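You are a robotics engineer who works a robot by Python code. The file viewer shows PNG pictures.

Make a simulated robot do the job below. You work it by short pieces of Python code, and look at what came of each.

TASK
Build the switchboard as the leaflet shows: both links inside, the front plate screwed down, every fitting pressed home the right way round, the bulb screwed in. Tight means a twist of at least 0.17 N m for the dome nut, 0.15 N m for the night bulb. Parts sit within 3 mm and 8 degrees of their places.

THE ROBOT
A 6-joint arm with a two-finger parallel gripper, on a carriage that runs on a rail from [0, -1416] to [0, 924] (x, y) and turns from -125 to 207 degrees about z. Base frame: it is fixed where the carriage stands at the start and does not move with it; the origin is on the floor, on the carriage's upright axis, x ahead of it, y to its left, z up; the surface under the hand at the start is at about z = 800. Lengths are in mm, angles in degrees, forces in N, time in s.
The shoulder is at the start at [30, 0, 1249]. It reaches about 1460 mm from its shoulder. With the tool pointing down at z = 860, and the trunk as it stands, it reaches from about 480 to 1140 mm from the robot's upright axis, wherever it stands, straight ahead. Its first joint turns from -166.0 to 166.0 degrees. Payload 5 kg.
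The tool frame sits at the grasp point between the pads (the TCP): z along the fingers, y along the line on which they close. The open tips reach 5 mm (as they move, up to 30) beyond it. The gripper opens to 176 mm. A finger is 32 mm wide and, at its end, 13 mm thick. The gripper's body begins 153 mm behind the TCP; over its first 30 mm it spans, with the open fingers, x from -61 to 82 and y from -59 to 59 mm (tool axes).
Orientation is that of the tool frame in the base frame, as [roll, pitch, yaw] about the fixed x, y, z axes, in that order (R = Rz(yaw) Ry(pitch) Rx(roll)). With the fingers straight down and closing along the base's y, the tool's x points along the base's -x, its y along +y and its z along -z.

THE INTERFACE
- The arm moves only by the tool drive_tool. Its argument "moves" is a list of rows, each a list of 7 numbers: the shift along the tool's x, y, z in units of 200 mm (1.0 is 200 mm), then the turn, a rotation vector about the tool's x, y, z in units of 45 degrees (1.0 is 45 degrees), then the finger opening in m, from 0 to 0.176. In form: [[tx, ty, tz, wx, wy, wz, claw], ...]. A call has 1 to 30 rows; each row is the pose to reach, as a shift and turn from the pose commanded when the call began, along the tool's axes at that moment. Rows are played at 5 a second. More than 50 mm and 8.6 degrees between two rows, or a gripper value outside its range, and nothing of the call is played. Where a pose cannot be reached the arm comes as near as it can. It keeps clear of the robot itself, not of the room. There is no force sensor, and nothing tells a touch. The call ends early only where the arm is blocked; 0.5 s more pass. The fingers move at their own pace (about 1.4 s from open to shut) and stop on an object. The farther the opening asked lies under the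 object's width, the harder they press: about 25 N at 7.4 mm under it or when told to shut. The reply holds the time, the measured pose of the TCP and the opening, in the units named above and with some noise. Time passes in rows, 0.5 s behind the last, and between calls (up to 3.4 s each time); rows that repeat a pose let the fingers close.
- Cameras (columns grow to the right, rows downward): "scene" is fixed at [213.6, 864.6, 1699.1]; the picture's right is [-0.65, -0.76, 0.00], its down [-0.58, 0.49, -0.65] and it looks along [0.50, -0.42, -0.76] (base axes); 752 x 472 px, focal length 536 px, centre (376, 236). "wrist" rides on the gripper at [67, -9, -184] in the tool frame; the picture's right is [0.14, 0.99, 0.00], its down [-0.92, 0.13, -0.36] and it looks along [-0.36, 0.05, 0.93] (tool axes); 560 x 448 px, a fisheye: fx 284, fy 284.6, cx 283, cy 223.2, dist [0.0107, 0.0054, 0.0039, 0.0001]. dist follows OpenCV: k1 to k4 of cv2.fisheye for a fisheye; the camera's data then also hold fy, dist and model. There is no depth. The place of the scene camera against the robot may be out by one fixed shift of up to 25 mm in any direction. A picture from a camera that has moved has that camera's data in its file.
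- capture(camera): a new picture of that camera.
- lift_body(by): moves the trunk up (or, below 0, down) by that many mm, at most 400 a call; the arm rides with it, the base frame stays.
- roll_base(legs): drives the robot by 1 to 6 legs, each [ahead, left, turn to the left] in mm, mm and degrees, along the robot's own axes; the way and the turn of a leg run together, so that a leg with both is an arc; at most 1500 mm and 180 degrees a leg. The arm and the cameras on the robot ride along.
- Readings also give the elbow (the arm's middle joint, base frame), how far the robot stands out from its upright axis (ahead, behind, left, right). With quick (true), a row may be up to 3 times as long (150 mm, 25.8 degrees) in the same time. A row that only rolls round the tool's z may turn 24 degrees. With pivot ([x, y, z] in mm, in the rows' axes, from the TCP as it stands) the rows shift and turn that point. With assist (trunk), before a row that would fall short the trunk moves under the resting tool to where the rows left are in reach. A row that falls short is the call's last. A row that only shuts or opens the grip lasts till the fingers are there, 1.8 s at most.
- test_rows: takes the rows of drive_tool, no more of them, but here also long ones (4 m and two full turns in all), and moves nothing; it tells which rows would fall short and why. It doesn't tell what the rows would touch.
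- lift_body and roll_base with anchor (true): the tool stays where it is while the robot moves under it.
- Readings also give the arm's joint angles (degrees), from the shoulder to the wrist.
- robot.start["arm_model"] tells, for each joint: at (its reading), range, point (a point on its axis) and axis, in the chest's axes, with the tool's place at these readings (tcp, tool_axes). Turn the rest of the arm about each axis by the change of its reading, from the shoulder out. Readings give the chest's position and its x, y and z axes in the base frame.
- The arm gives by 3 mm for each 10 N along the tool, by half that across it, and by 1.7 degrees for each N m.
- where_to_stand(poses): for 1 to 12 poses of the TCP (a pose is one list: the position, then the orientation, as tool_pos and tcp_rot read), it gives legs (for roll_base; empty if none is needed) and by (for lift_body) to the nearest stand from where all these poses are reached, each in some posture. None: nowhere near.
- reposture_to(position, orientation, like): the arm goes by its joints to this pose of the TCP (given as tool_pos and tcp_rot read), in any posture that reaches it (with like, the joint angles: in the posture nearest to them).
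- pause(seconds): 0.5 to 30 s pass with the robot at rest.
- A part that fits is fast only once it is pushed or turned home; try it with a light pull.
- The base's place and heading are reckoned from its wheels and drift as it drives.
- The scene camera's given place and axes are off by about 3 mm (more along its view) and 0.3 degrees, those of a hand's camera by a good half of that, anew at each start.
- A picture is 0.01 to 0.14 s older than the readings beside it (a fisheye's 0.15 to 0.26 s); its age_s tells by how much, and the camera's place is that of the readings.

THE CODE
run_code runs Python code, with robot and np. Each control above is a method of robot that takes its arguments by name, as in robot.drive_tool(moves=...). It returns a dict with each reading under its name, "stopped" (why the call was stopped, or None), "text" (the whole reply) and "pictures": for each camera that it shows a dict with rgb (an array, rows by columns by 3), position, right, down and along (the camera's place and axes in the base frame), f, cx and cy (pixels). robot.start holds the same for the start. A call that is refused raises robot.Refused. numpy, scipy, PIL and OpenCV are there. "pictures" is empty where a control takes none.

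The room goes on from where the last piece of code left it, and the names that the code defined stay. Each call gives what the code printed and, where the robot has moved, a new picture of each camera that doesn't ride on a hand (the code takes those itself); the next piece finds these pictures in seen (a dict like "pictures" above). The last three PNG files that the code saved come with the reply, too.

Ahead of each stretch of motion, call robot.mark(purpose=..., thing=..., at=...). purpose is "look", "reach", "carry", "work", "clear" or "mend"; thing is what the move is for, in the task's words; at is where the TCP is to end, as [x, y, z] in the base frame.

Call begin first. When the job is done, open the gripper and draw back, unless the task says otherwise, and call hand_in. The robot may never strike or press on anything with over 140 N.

Request:
begin()

```text
The code runs in /workdir/runs/start0.
clock: 0.0
tool_pos: [656.4, -191.5, 1075.2]
tcp_rot: [-179.9, -0.1, -179.9]
finger_gap: 175.9
joint angles: [17.0, 30.7, 0.0, 117.8, 0.0, 31.5, -17.0]
elbow: [383.3, -107.9, 1785.5]
trunk travel left (down, up): [-216.0, 134.0]
robot x, y, heading: [-1.9, 2.6, 0.0]
stands out: [724.0, 247.0, 1154.0, 1646.0]
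chest position: [-0.6, 0.5, 1248.3]
chest axes: [[1.0, 0.0, 0.0], [0.0, 1.0, 0.0], [0.0, 0.0, 1.0]]
at 0 s; pictures: scene
```

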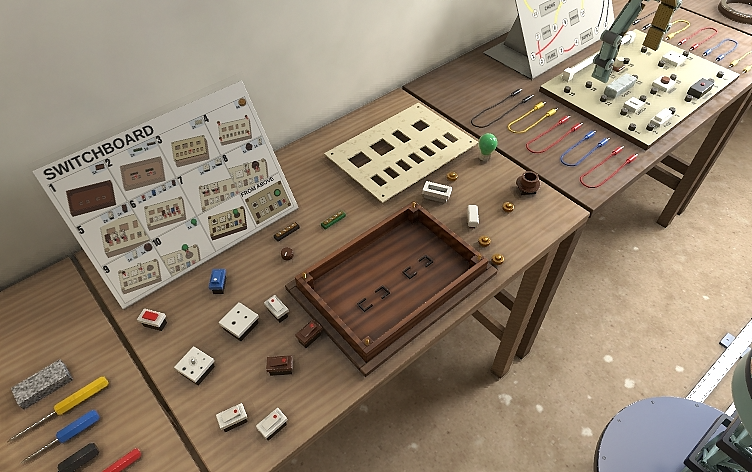

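```python
import numpy as np, cv2, json
from PIL import Image
for k,v in robot.start.items():
    if k!='pictures': print(k, v)
print(robot.start['pictures'].keys())
s=robot.start['pictures']['scene']
print({k:v for k,v in s.items() if k!='rgb'})
w=robot.capture(camera='wrist')
print(w['text'])
W=w['pictures']['wrist']
print({k:v for k,v in W.items() if k!='rgb'})
Image.fromarray(W['rgb']).resize((1120,896),Image.LANCZOS).save('w0.png')
Image.fromarray(s['rgb']).crop((20,70,320,320)).resize((1500,1250),Image.LANCZOS).save('leaf.png')
Image.fromarray(s['rgb']).resize((1504,944),Image.LANCZOS).save('s0.png')
```

```text
stopped None
text clock: 0.0
tool_pos: [656.4, -191.5, 1075.2]
tcp_rot: [-179.9, -0.1, -179.9]
finger_gap: 175.9
joint angles: [17.0, 30.7, 0.0, 117.8, 0.0, 31.5, -17.0]
elbow: [383.3, -107.9, 1785.5]
trunk travel left (down, up): [-216.0, 134.0]
robot x, y, heading: [-1.9, 2.6, 0.0]
stands out: [724.0, 247.0, 1154.0, 1646.0]
chest position: [-0.6, 0.5, 1248.3]
chest axes: [[1.0, 0.0, 0.0], [0.0, 1.0, 0.0], [0.0, 0.0, 1.0]]
clock 0.0
tool_pos [656.4, -191.5, 1075.2]
tcp_rot [-179.9, -0.1, -179.9]
finger_gap 175.9
joint angles [17.0, 30.7, 0.0, 117.8, 0.0, 31.5, -17.0]
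elbow [383.3, -107.9, 1785.5]
trunk travel left (down, up) [-216.0, 134.0]
robot x, y, heading [-1.9, 2.6, 0.0]
stands out [724.0, 247.0, 1154.0, 1646.0]
chest position [-0.6, 0.5, 1248.3]
chest axes [[1.0, 0.0, 0.0], [0.0, 1.0, 0.0], [0.0, 0.0, 1.0]]
arm_model {'at': [16.97, 30.7, 0.0, 117.76, 0.0, 31.54, -16.97], 'range': [[-164.0, 164.0], [-84.0, 118.0], [0.0, 0.0], [2.0, 147.0], [-164.0, 164.0], [-115.0, 115.0], [-172.0, 172.0]], 'point': [[30.0, 0.0, -178.0], [30.0, 0.0, 0.0], [125.2, -29.0, 167.6], [384.2, -108.1, 535.6], [496.2, -142.3, 430.8], [656.3, -191.1, 158.2], [656.3, -191.1, 88.2]], 'axis': [[0.0, 0.0, -1.0], [0.2919, 0.9565, 0.0], [0.0, 0.0, 0.0], [0.2919, 0.9565, 0.0], [0.5003, -0.1527, -0.8523], [0.2918, 0.9565, 0.0], [-0.0001, 0.0, -1.0]], 'slides': [False, False, False, False, False, False, False], 'tcp': [656.2, -191.1, -174.8], 'tool_axes': [[-1.0, -0.0001, 0.0001], [-0.0001, 1.0, 0.0], [-0.0001, 0.0, -1.0]]}
dict_keys(['scene', 'wrist'])
{'position': array([ 213.6,  864.6, 1699.1]), 'right': array([-0.6467, -0.7627,  0.    ]), 'down': array([-0.5791,  0.491 , -0.6508]), 'along': array([ 0.4964, -0.4209, -0.7592]), 'f': 536.3, 'cx': 376.0, 'cy': 236.0, 'age_s': 0.128}
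taken
{'position': array([ 589.9, -199.1, 1257.5]), 'right': array([-1.364e-01,  9.907e-01, -4.000e-04]), 'down': array([0.9227, 0.1272, 0.364 ]), 'along': array([ 0.3607,  0.0492, -0.9313]), 'f': 284.0, 'cx': 283.0, 'cy': 223.2, 'fy': 284.6, 'dist': array([0.0107, 0.0054, 0.0039, 0.0001]), 'model': 'fisheye', 'age_s': 0.2}
at 0 s; pictures: w0.png, leaf.png, s0.png
```

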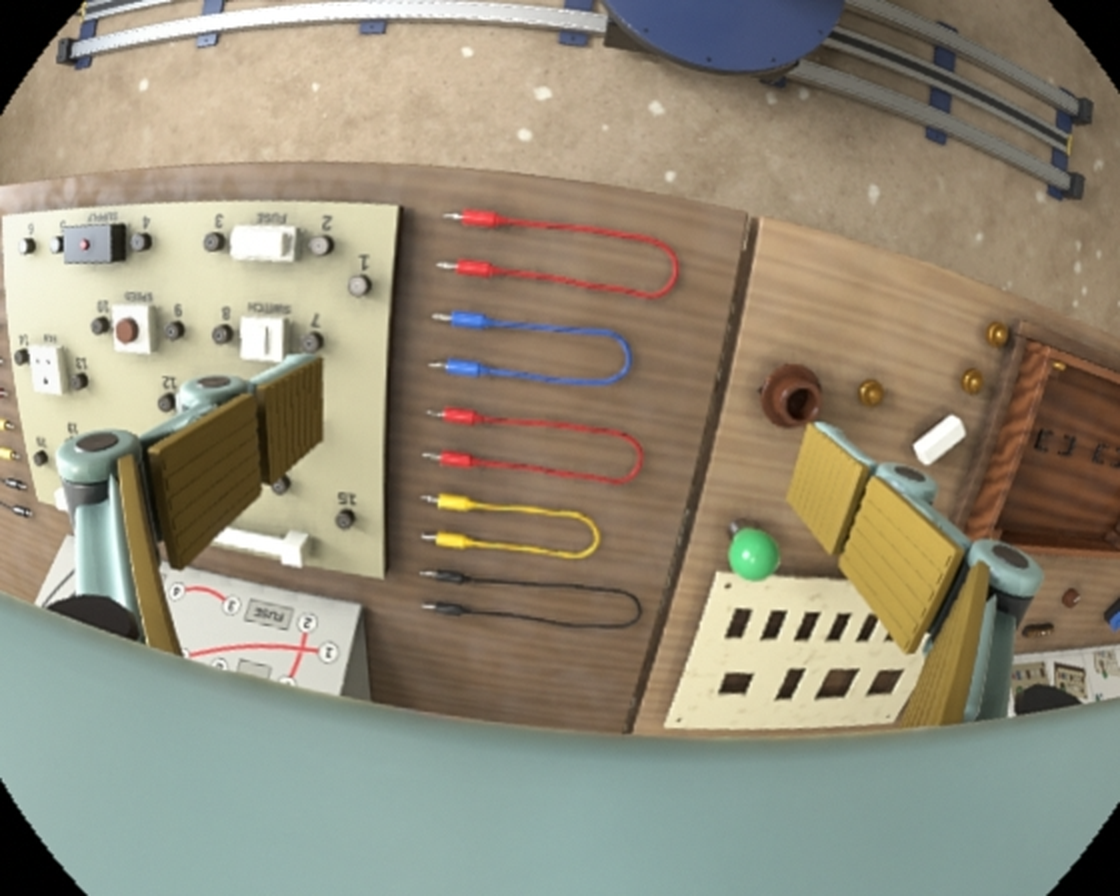

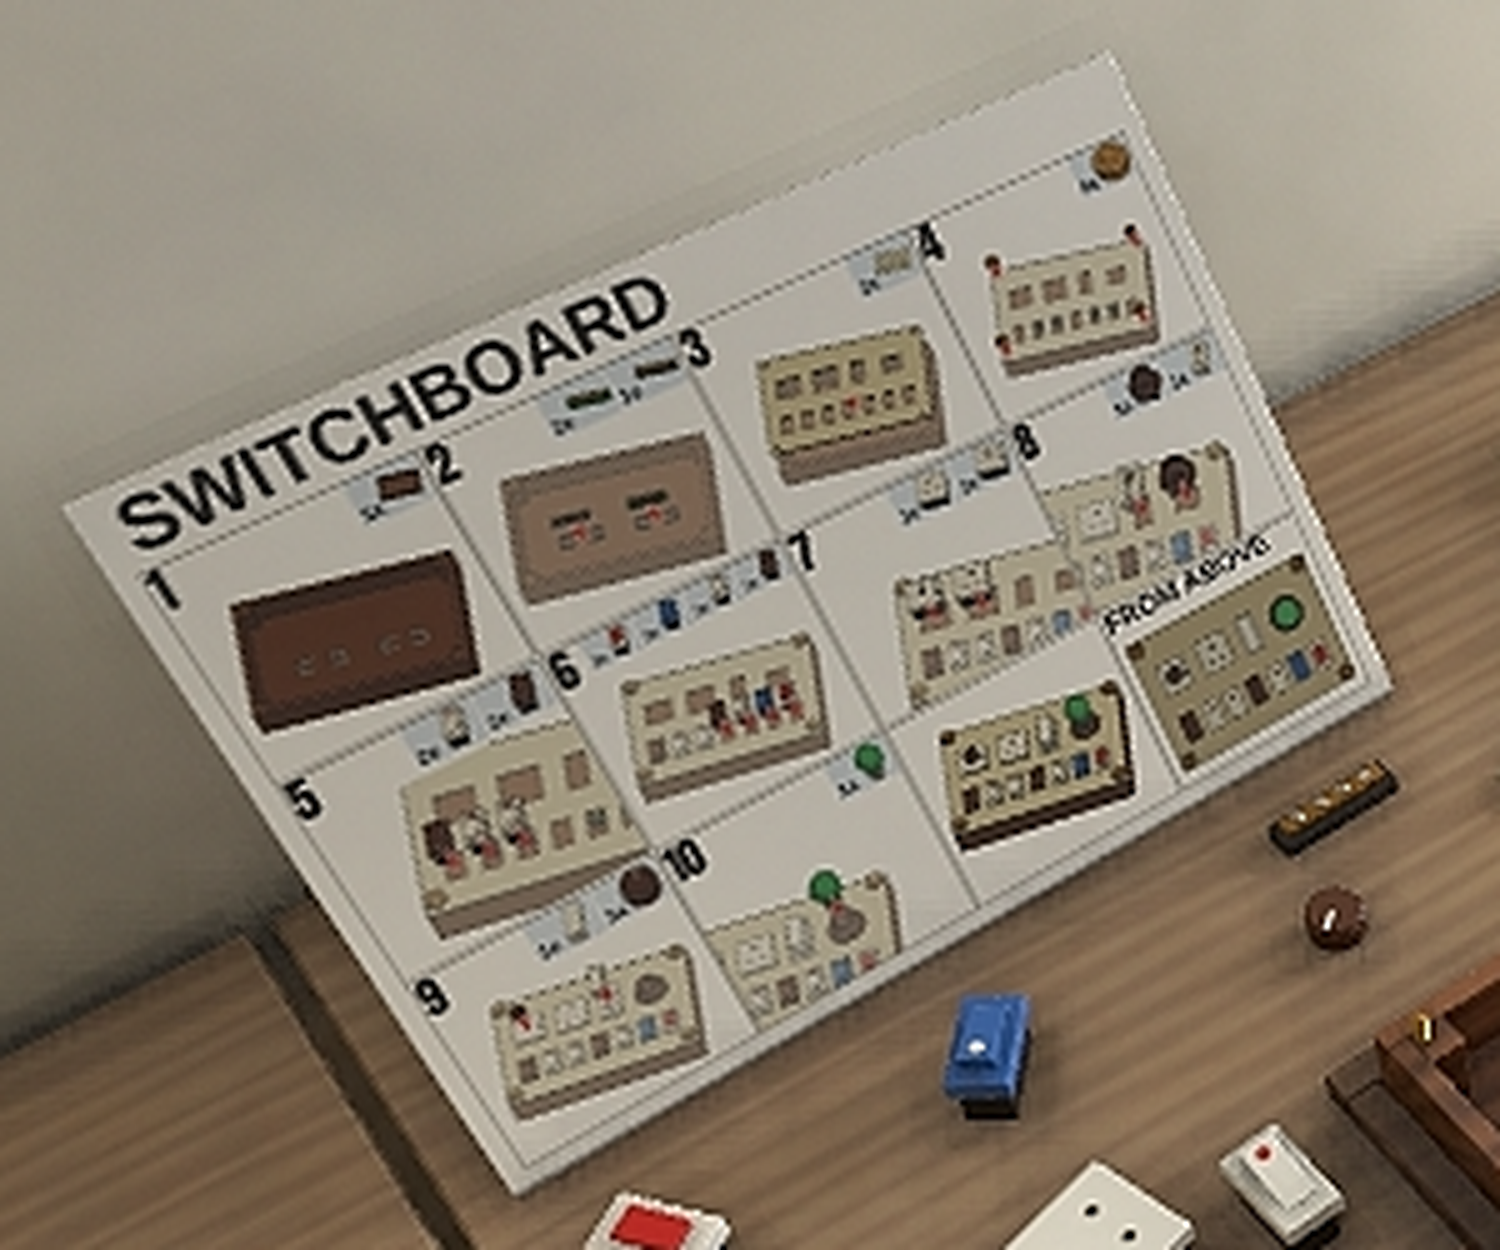

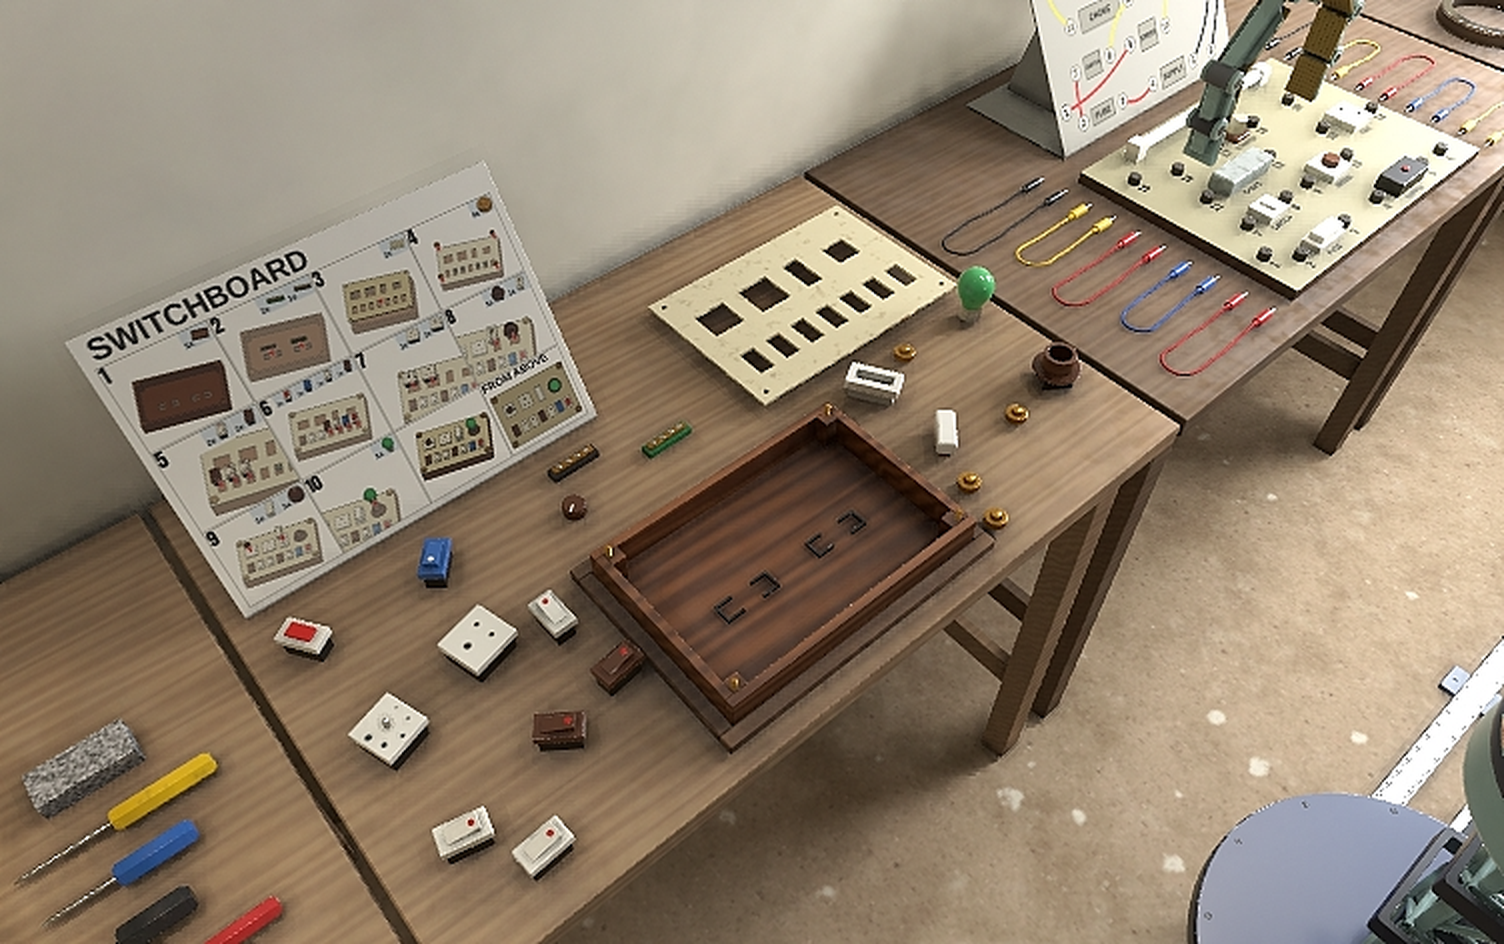

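```python
import numpy as np, cv2, time
from PIL import Image, ImageDraw
from scipy.spatial.transform import Rotation as Rot
np.set_printoptions(precision=1, suppress=True, linewidth=150)
def ray(c,u,v):
    if c.get('model')=='fisheye':
        K=np.array([[c['f'],0,c['cx']],[0,c['fy'],c['cy']],[0,0,1.]])
        xd=(u-c['cx'])/c['f']; yd=(v-c['cy'])/c['fy']; td=np.hypot(xd,yd)
        k=c['dist']; t=td
        for i in range(20):
            t=td/(1+k[0]*t**2+k[1]*t**4+k[2]*t**6+k[3]*t**8)
        d=np.array([np.sin(t)*xd/max(td,1e-12),np.sin(t)*yd/max(td,1e-12),np.cos(t)])
    else:
        d=np.array([(u-c['cx'])/c['f'],(v-c['cy'])/c['f'],1.])
    r=d[0]*np.array(c['right'])+d[1]*np.array(c['down'])+d[2]*np.array(c['along'])
    return r/np.linalg.norm(r)
def bp(c,u,v,z):
    r=ray(c,u,v); p=np.array(c['position']); return p+r*(z-p[2])/r[2]
def proj(c,P):
    P=np.asarray(P,float); d=P-np.array(c['position'])
    x=d@np.array(c['right']); y=d@np.array(c['down']); z=d@np.array(c['along'])
    if c.get('model')=='fisheye':
        r=np.hypot(x,y); t=np.arctan2(r,z); k=c['dist']
        td=t*(1+k[0]*t**2+k[1]*t**4+k[2]*t**6+k[3]*t**8); s=td/np.maximum(r,1e-12)
        return np.stack([c['f']*x*s+c['cx'],c['fy']*y*s+c['cy']],-1)
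    return np.stack([c['f']*x/z+c['cx'],c['f']*y/z+c['cy']],-1)
def cap(cam,n=1):
    ims=[];cs=[]
    for i in range(n):
        r=robot.capture(camera=cam); c=r['pictures'][cam]; ims.append(c['rgb'].astype(np.float32)); cs.append(c)
    c=dict(c); c['rgb']=np.clip(np.mean(ims,0)+.5,0,255).astype(np.uint8)
    for k in ['position','right','down','along']:
        c[k]=np.mean([x[k] for x in cs],0)
    return c
def rect(c,O,ex,ey,w,h,s):
    # plane rectification: origin O top-left, ex right, ey down, w,h mm, s px/mm
    a,b=np.meshgrid((np.arange(int(w*s))+.5)/s,(np.arange(int(h*s))+.5)/s)
    P=np.array(O)+a[...,None]*np.array(ex)+b[...,None]*np.array(ey)
    uv=proj(c,P).astype(np.float32)
    return cv2.remap(c['rgb'],uv[...,0],uv[...,1],cv2.INTER_CUBIC)
def top(c,x0,x1,y0,y1,z,s,grid=50,name=None):
    # view from above as the robot sees it: up=+x, left=+y
    im=rect(c,[x1,y1,z],[0,-1,0],[-1,0,0],y1-y0,x1-x0,s)
    I=Image.fromarray(im); d=ImageDraw.Draw(I,'RGBA')
    if grid:
        for x in np.arange(np.ceil(x0/grid)*grid,x1+.1,grid):
            d.line([(0,(x1-x)*s),(I.width,(x1-x)*s)],fill=(0,255,255,70)); d.text((2,(x1-x)*s),'%d'%x,fill=(255,255,0,255))
        for y in np.arange(np.ceil(y0/grid)*grid,y1+.1,grid):
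            d.line([((y1-y)*s,0),((y1-y)*s,I.height)],fill=(0,255,255,70)); d.text(((y1-y)*s+2,2),'%d'%y,fill=(255,255,0,255))
    if name: I.save(name)
    return I
def crop(c,u0,v0,u1,v1,s,name=None):
    I=Image.fromarray(c['rgb']).crop((u0,v0,u1,v1)).resize((int((u1-u0)*s),int((v1-v0)*s)),Image.BICUBIC)
    if name: I.save(name)
    return I
S0=cap('scene',8)
W0=cap('wrist',6)
top(S0,400,1100,0,1100,800,1.4,name='top.png')
crop(S0,20,70,320,320,5,'leaf.png')
crop(S0,270,90,570,390,4.5,'box.png')
for p in [(34,171),(242,81),(298,207),(122,308)]:
    print(p,bp(S0,*p,800))
```

```text
(34, 171) [1507.4  872.5  800. ]
(242, 81) [1513.   278.6  800. ]
(298, 207) [985.7 446.7 800. ]
(122, 308) [983.5 871.2 800. ]
at 0 s; pictures: top.png, leaf.png, box.png
```

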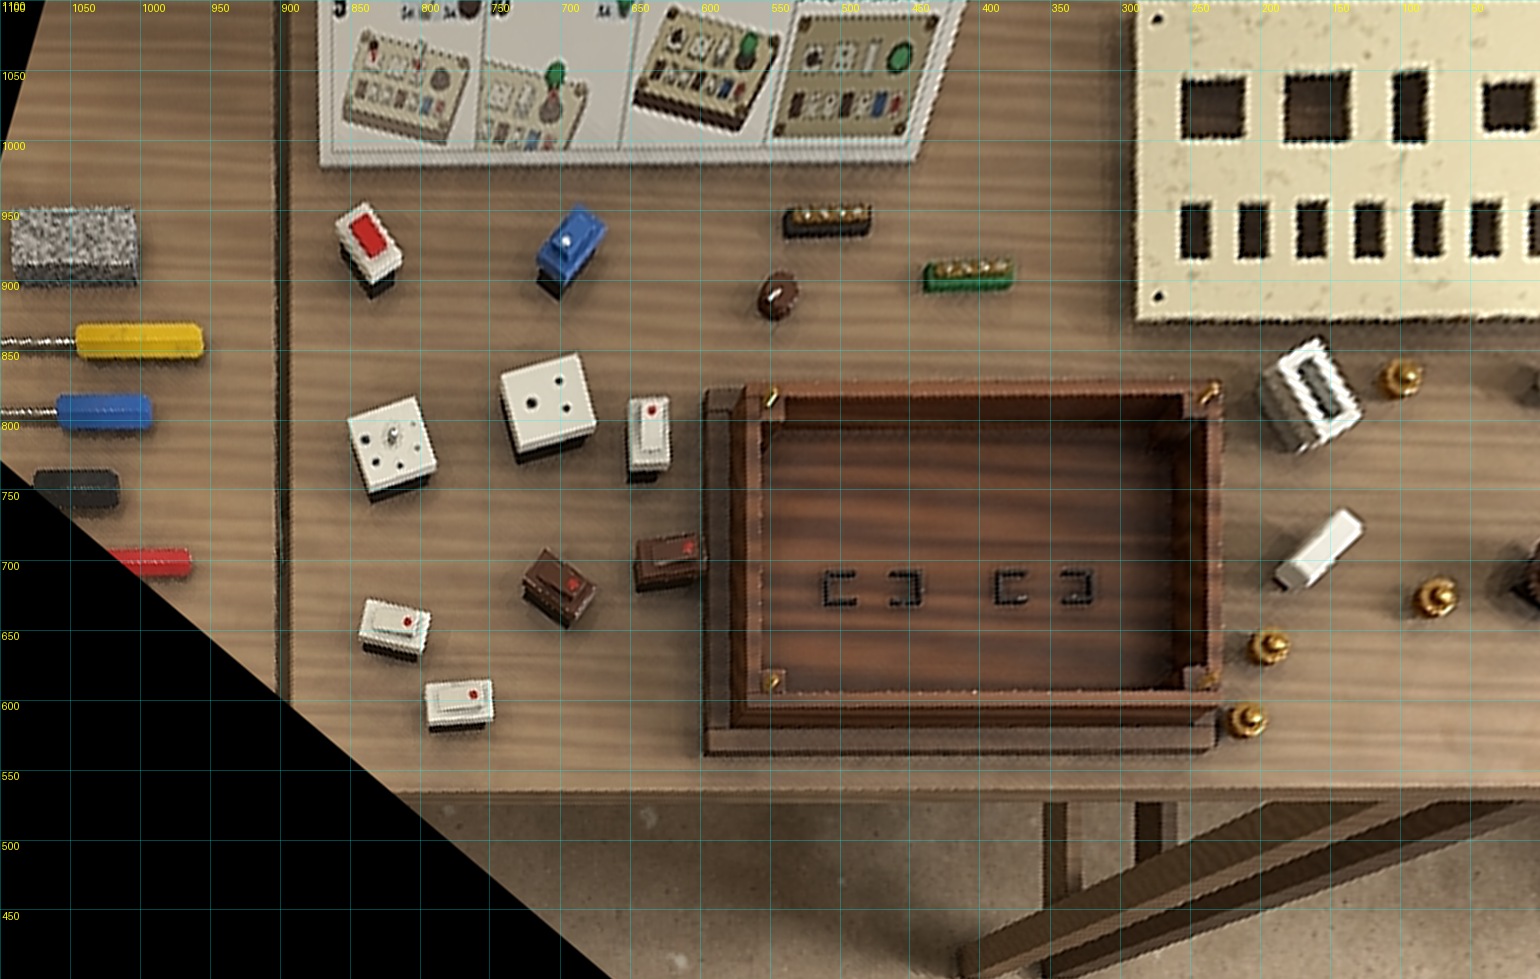

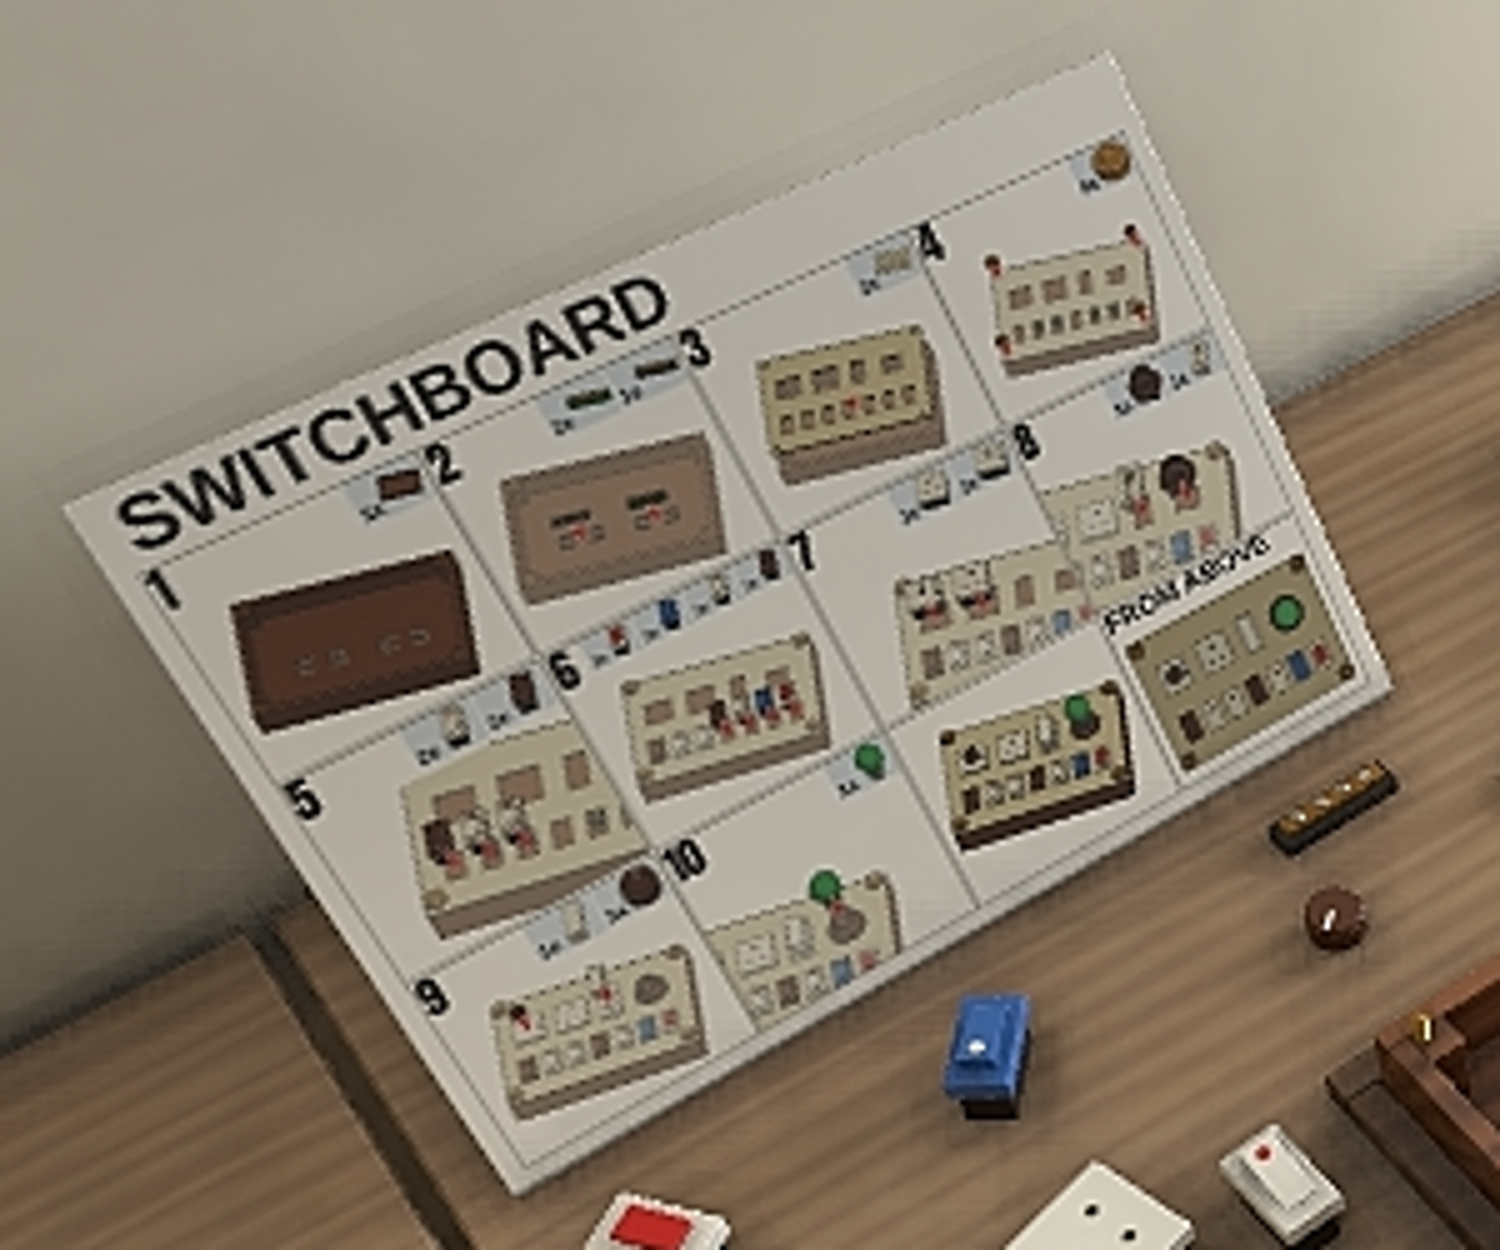

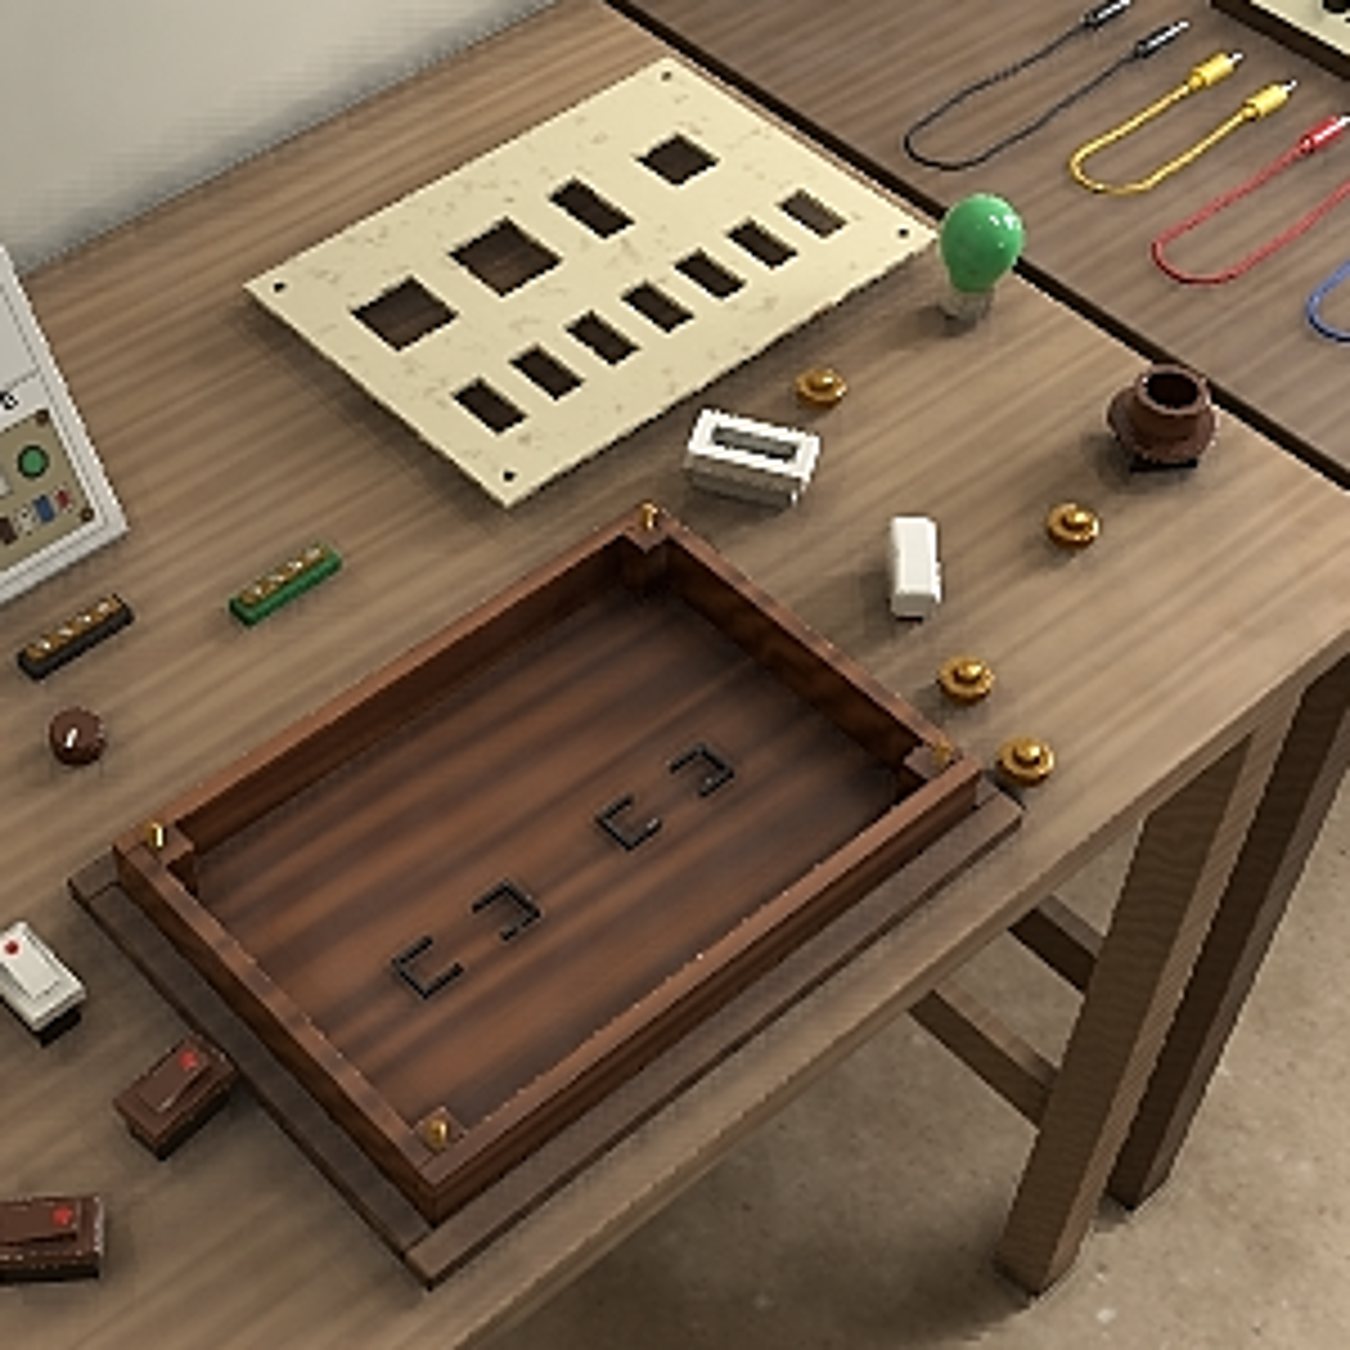

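```python
np.set_printoptions(precision=3, suppress=True, linewidth=150)
for i in range(6):
    r=robot.capture(camera='wrist'); c=r['pictures']['wrist']
    print(c['position'],c['along'],c['right'],c['age_s'])
print(r.keys())
np.set_printoptions(precision=1, suppress=True, linewidth=150)
crop(W0,320,150,560,380,5.5,'w0a.png')
crop(W0,0,150,200,350,6,'w0b.png')
top(S0,500,1200,-150,350,800,2.2,name='top.png')
print([m for m in dir(robot) if not m.startswith('_')])
```

```text
[ 589.9 -199.1 1257.5] [ 0.361  0.049 -0.931] [-0.136  0.991 -0.   ] 0.2
[ 589.9 -199.1 1257.5] [ 0.361  0.049 -0.931] [-0.136  0.991 -0.   ] 0.2
[ 589.9 -199.1 1257.5] [ 0.361  0.049 -0.931] [-0.136  0.991 -0.   ] 0.2
[ 589.9 -199.1 1257.5] [ 0.361  0.049 -0.931] [-0.136  0.991 -0.   ] 0.2
[ 589.9 -199.1 1257.5] [ 0.361  0.049 -0.931] [-0.136  0.991 -0.   ] 0.2
[ 589.9 -199.1 1257.5] [ 0.361  0.049 -0.931] [-0.136  0.991 -0.   ] 0.2
dict_keys(['stopped', 'text', 'taken', 'pictures'])
['Refused', 'start']
at 0 s; pictures: w0a.png, w0b.png, top.png
```

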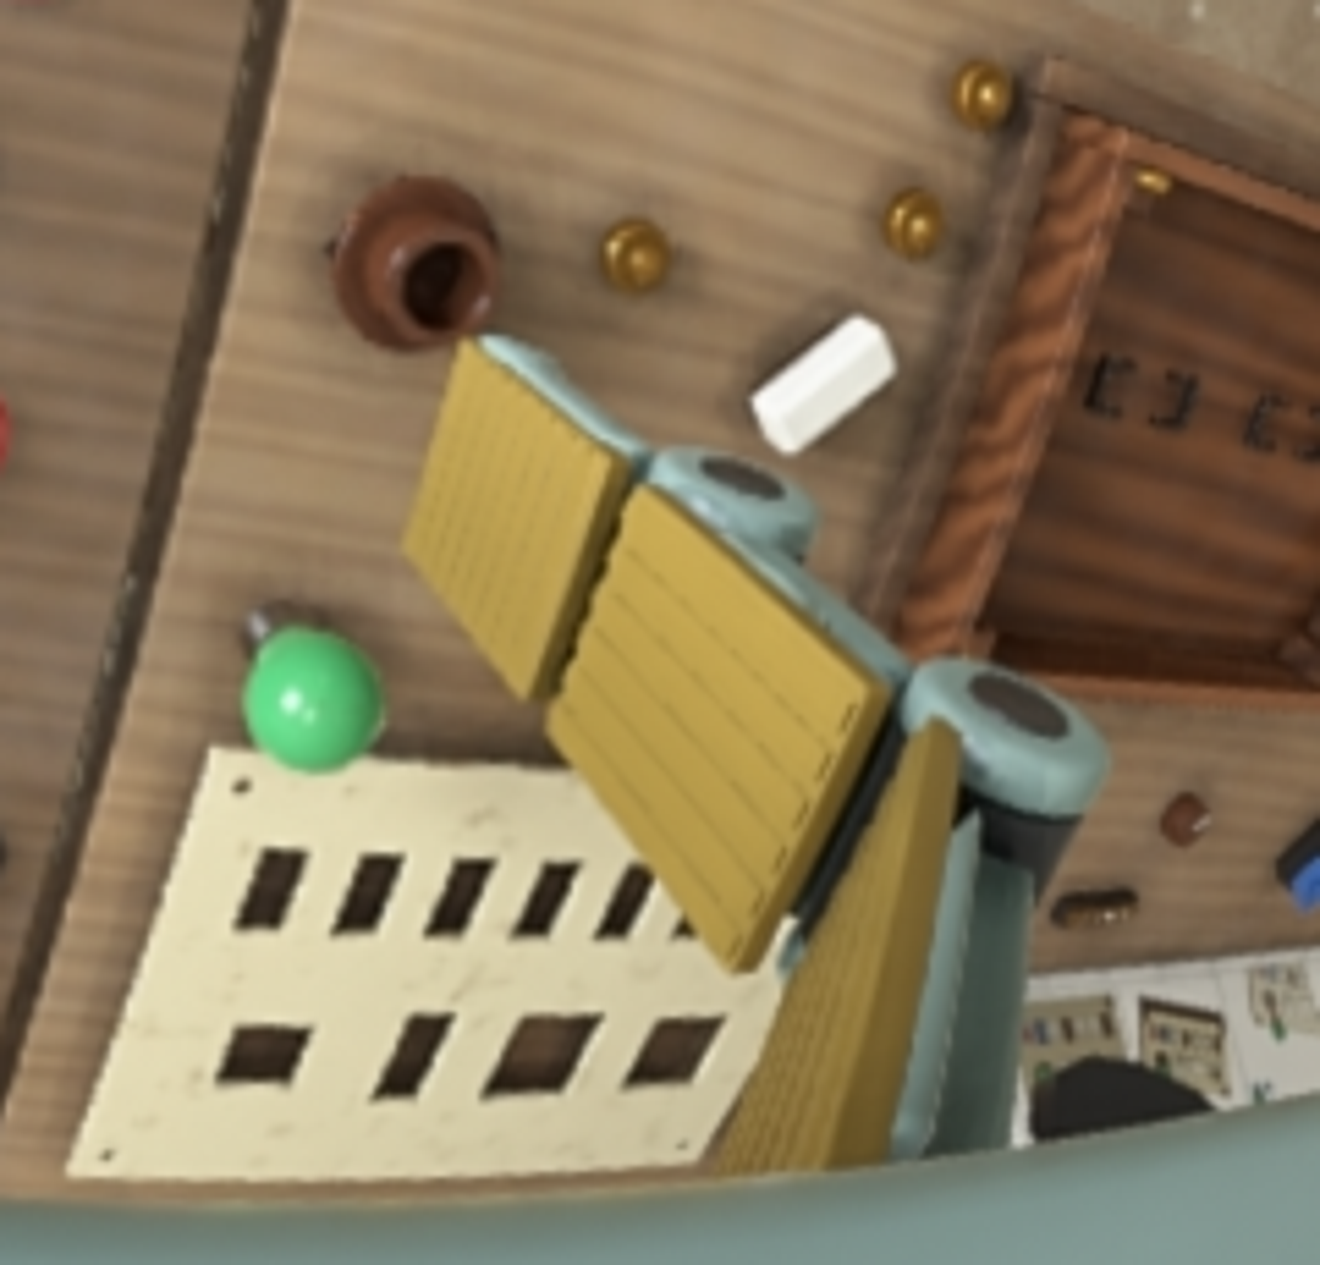

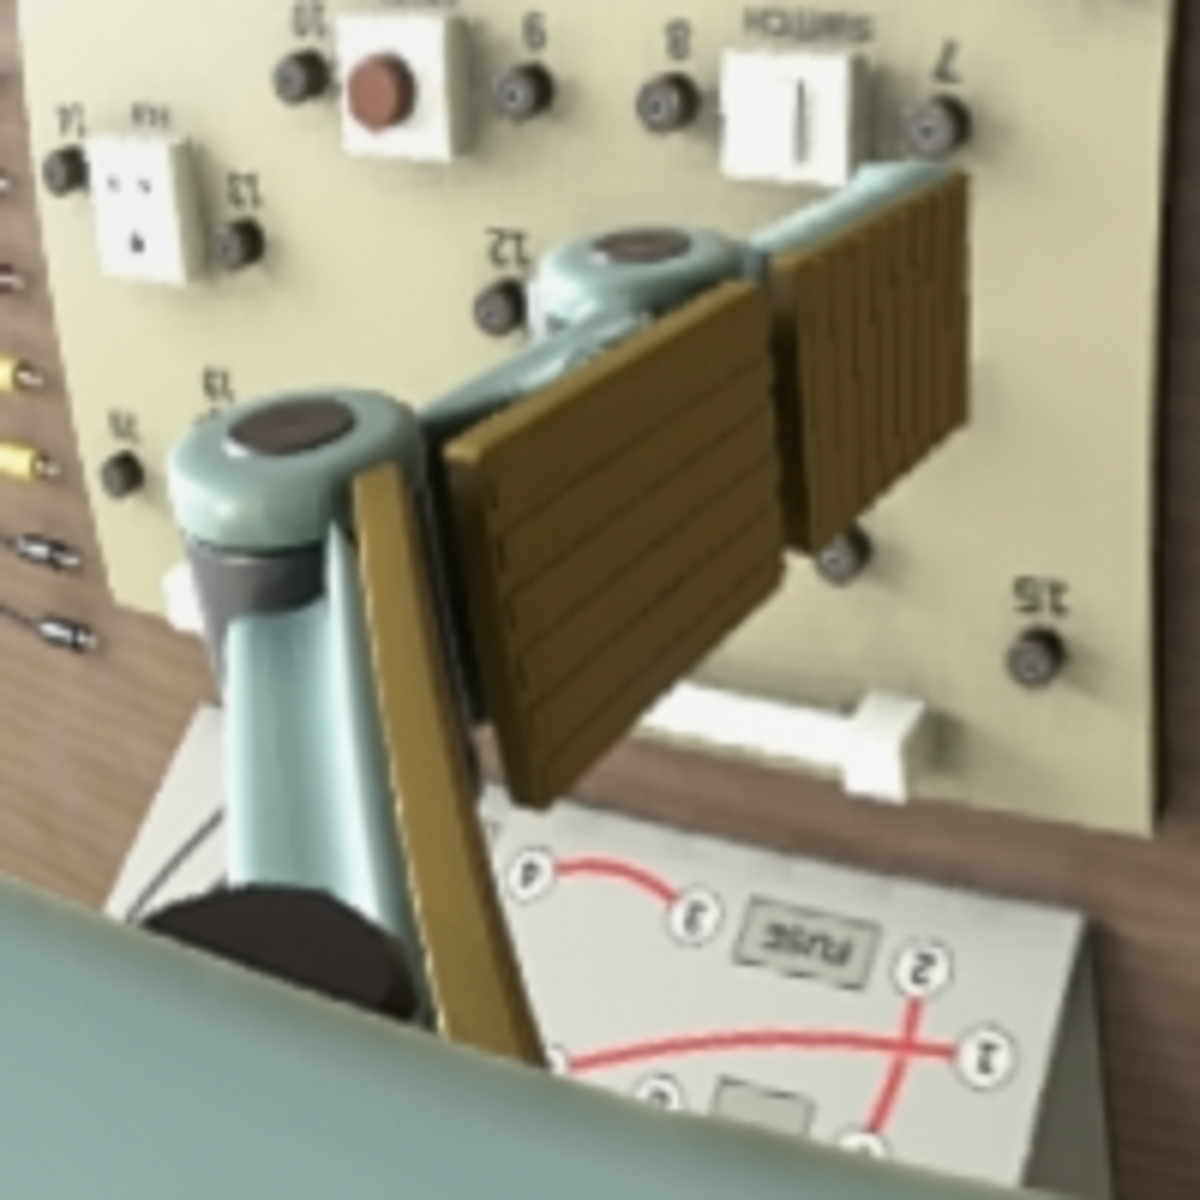

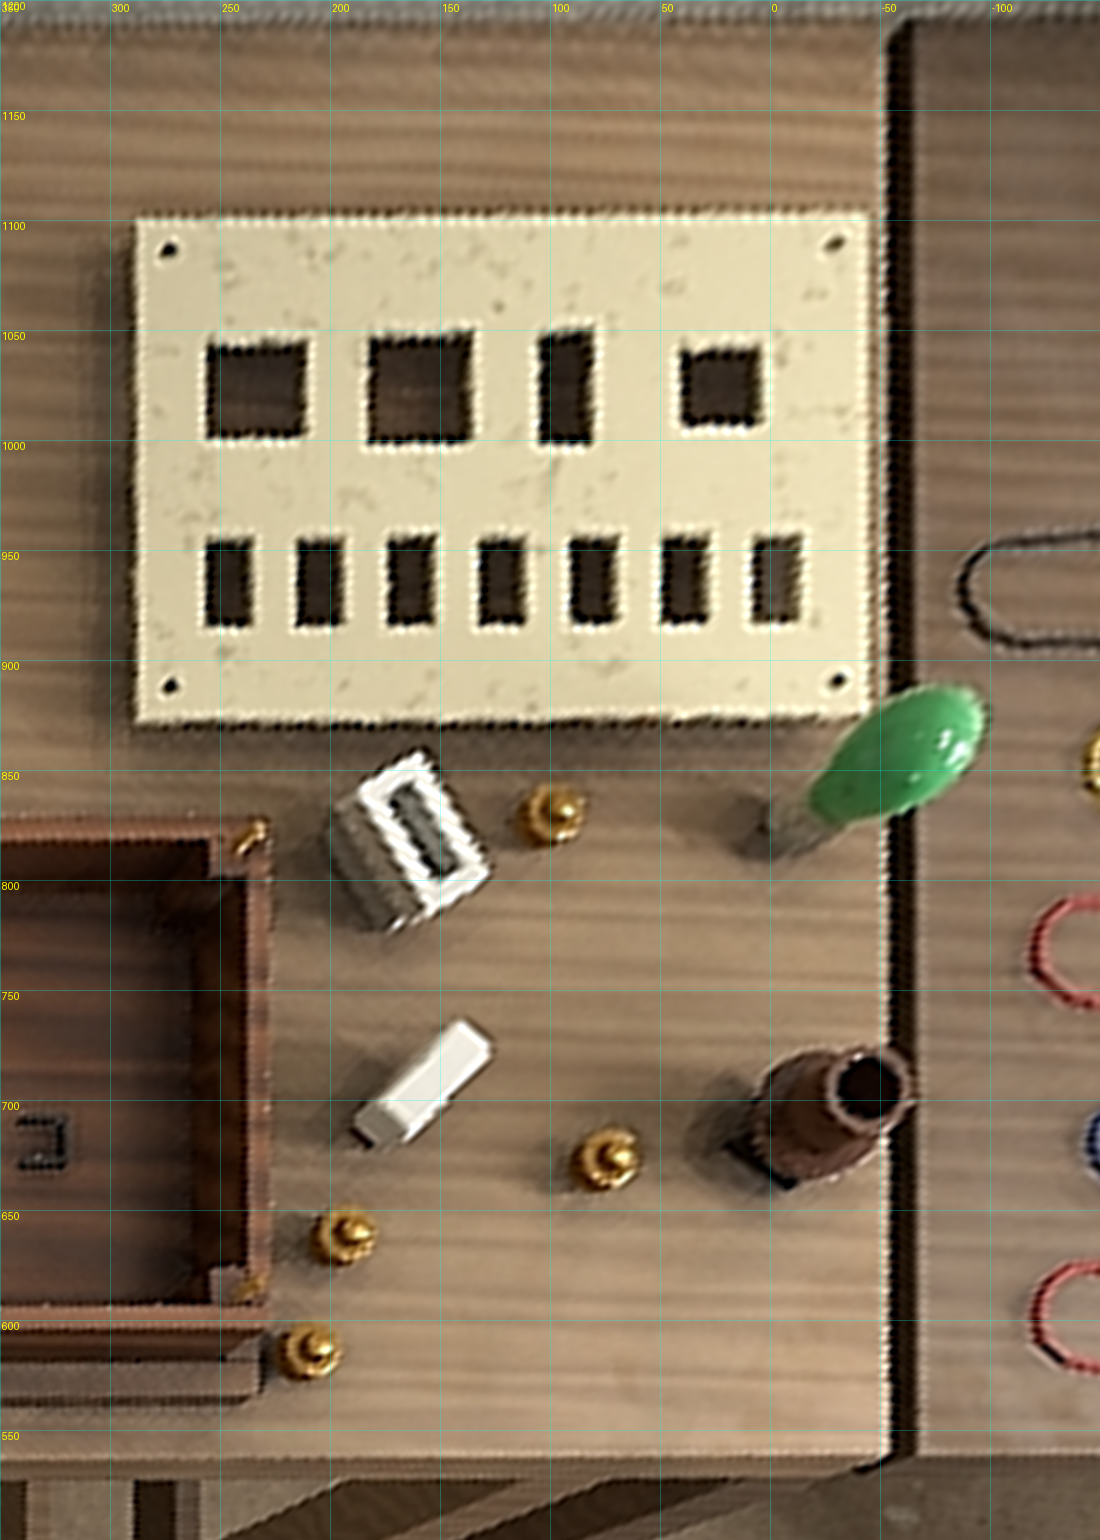

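```python
R0=np.diag([-1.,1,-1])
def Rz(a): return Rot.from_euler('z',a,degrees=True).as_matrix()
def Ry(a): return Rot.from_euler('y',a,degrees=True).as_matrix()
def Rx(a): return Rot.from_euler('x',a,degrees=True).as_matrix()
def Rd(psi=0,tilt=0):
    # fingers down, turned by psi about z; tilt>0 swings the fingers away from the camera side
    return Rz(psi)@Ry(-tilt)@R0
def Rread(r): return Rot.from_euler('xyz',r['tcp_rot'],degrees=True).as_matrix()
LOG=[]; PICS={'W0':W0}
def show(r):
    print('t',r['clock'],'pos',r['tool_pos'],'rot',r['tcp_rot'],'gap',r['finger_gap'],'J',r['joint angles'],'stopped',r['stopped'])
robot.mark(purpose='reach',thing='the switchboard work place',at=[656,219,1075])
r=robot.roll_base(legs=[[0,410,0]])
print(r['text']); LOG.append(('roll',r))
W1=cap('wrist',6); PICS['W1']=W1
print(W1['position'],W1['along'])
crop(W1,0,0,560,448,2.6,'w.png')
```

```text
clock: 2.9
tool_pos: [655.0, 218.6, 1074.5]
tcp_rot: [-179.9, -0.1, 180.0]
finger_gap: 175.9
joint angles: [17.0, 30.7, 0.0, 117.7, -0.1, 31.6, -16.9]
elbow: [383.5, 301.2, 1783.5]
trunk travel left (down, up): [-216.0, 134.0]
robot x, y, heading: [0.4, 410.5, -0.1]
stands out: [723.0, 247.0, 744.0, 2057.0]
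chest position: [0.4, 409.6, 1249.2]
chest axes: [[1.0, -0.0027, 0.0001], [0.0027, 1.0, 0.0], [-0.0001, 0.0, 1.0]]
[ 589.5  209.3 1257.9] [ 0.4  0.  -0.9]
at 3 s; pictures: scene, w.png
```

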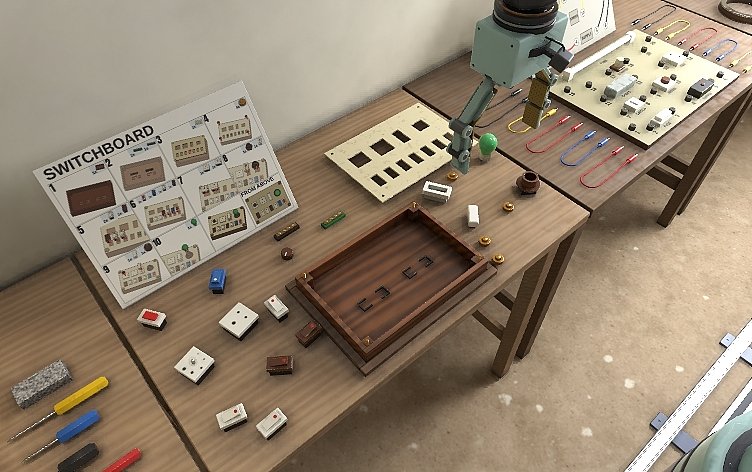

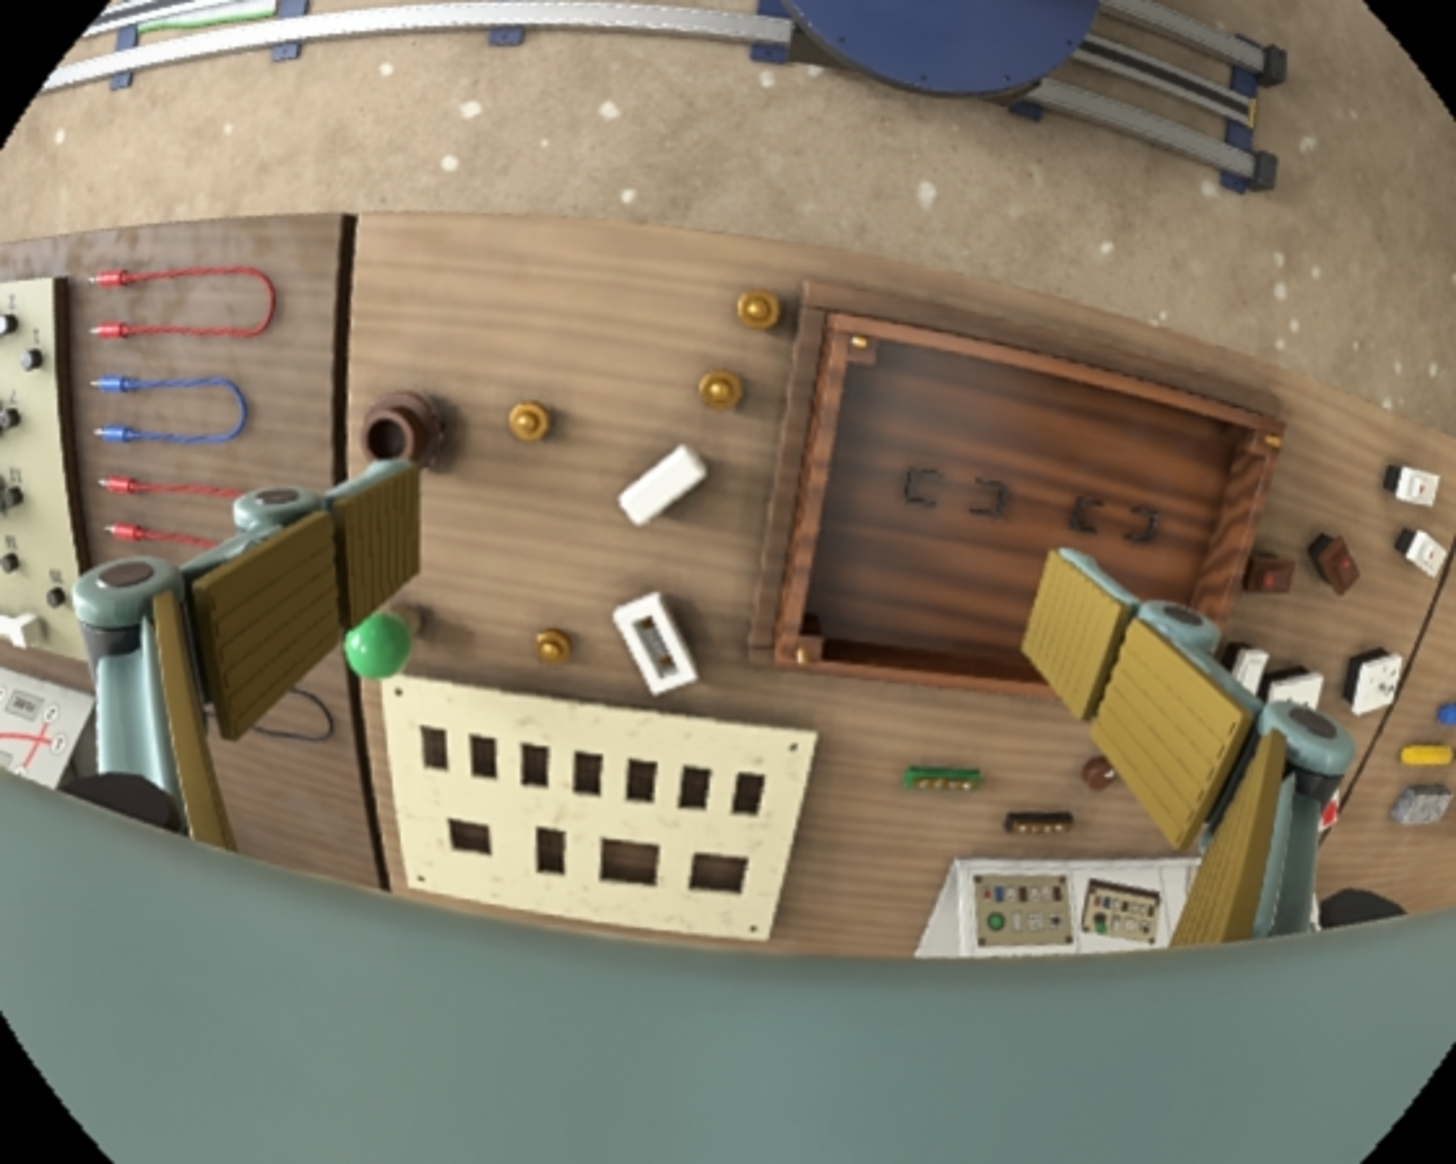

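```python
np.set_printoptions(precision=4, suppress=True, linewidth=150)
for k in ['position','right','down','along']: print(k,W0[k],W1[k])
np.set_printoptions(precision=1, suppress=True, linewidth=150)
top(W1,500,1150,-100,750,800,1.8,name='top1.png')
top(S0,500,1150,-100,750,800,1.8,name='top2.png')
S1=cap('scene',4)
crop(S1,420,0,620,200,6,'g.png')
```

```text
position [ 589.9 -199.1 1257.5] [ 589.5  209.3 1257.9]
right [-0.1364  0.9907 -0.0004] [-0.1357  0.9907 -0.0008]
down [0.9227 0.1272 0.364 ] [0.923  0.1266 0.3634]
along [ 0.3607  0.0492 -0.9313] [ 0.3601  0.0486 -0.9316]
at 3 s; pictures: top1.png, top2.png, g.png
```

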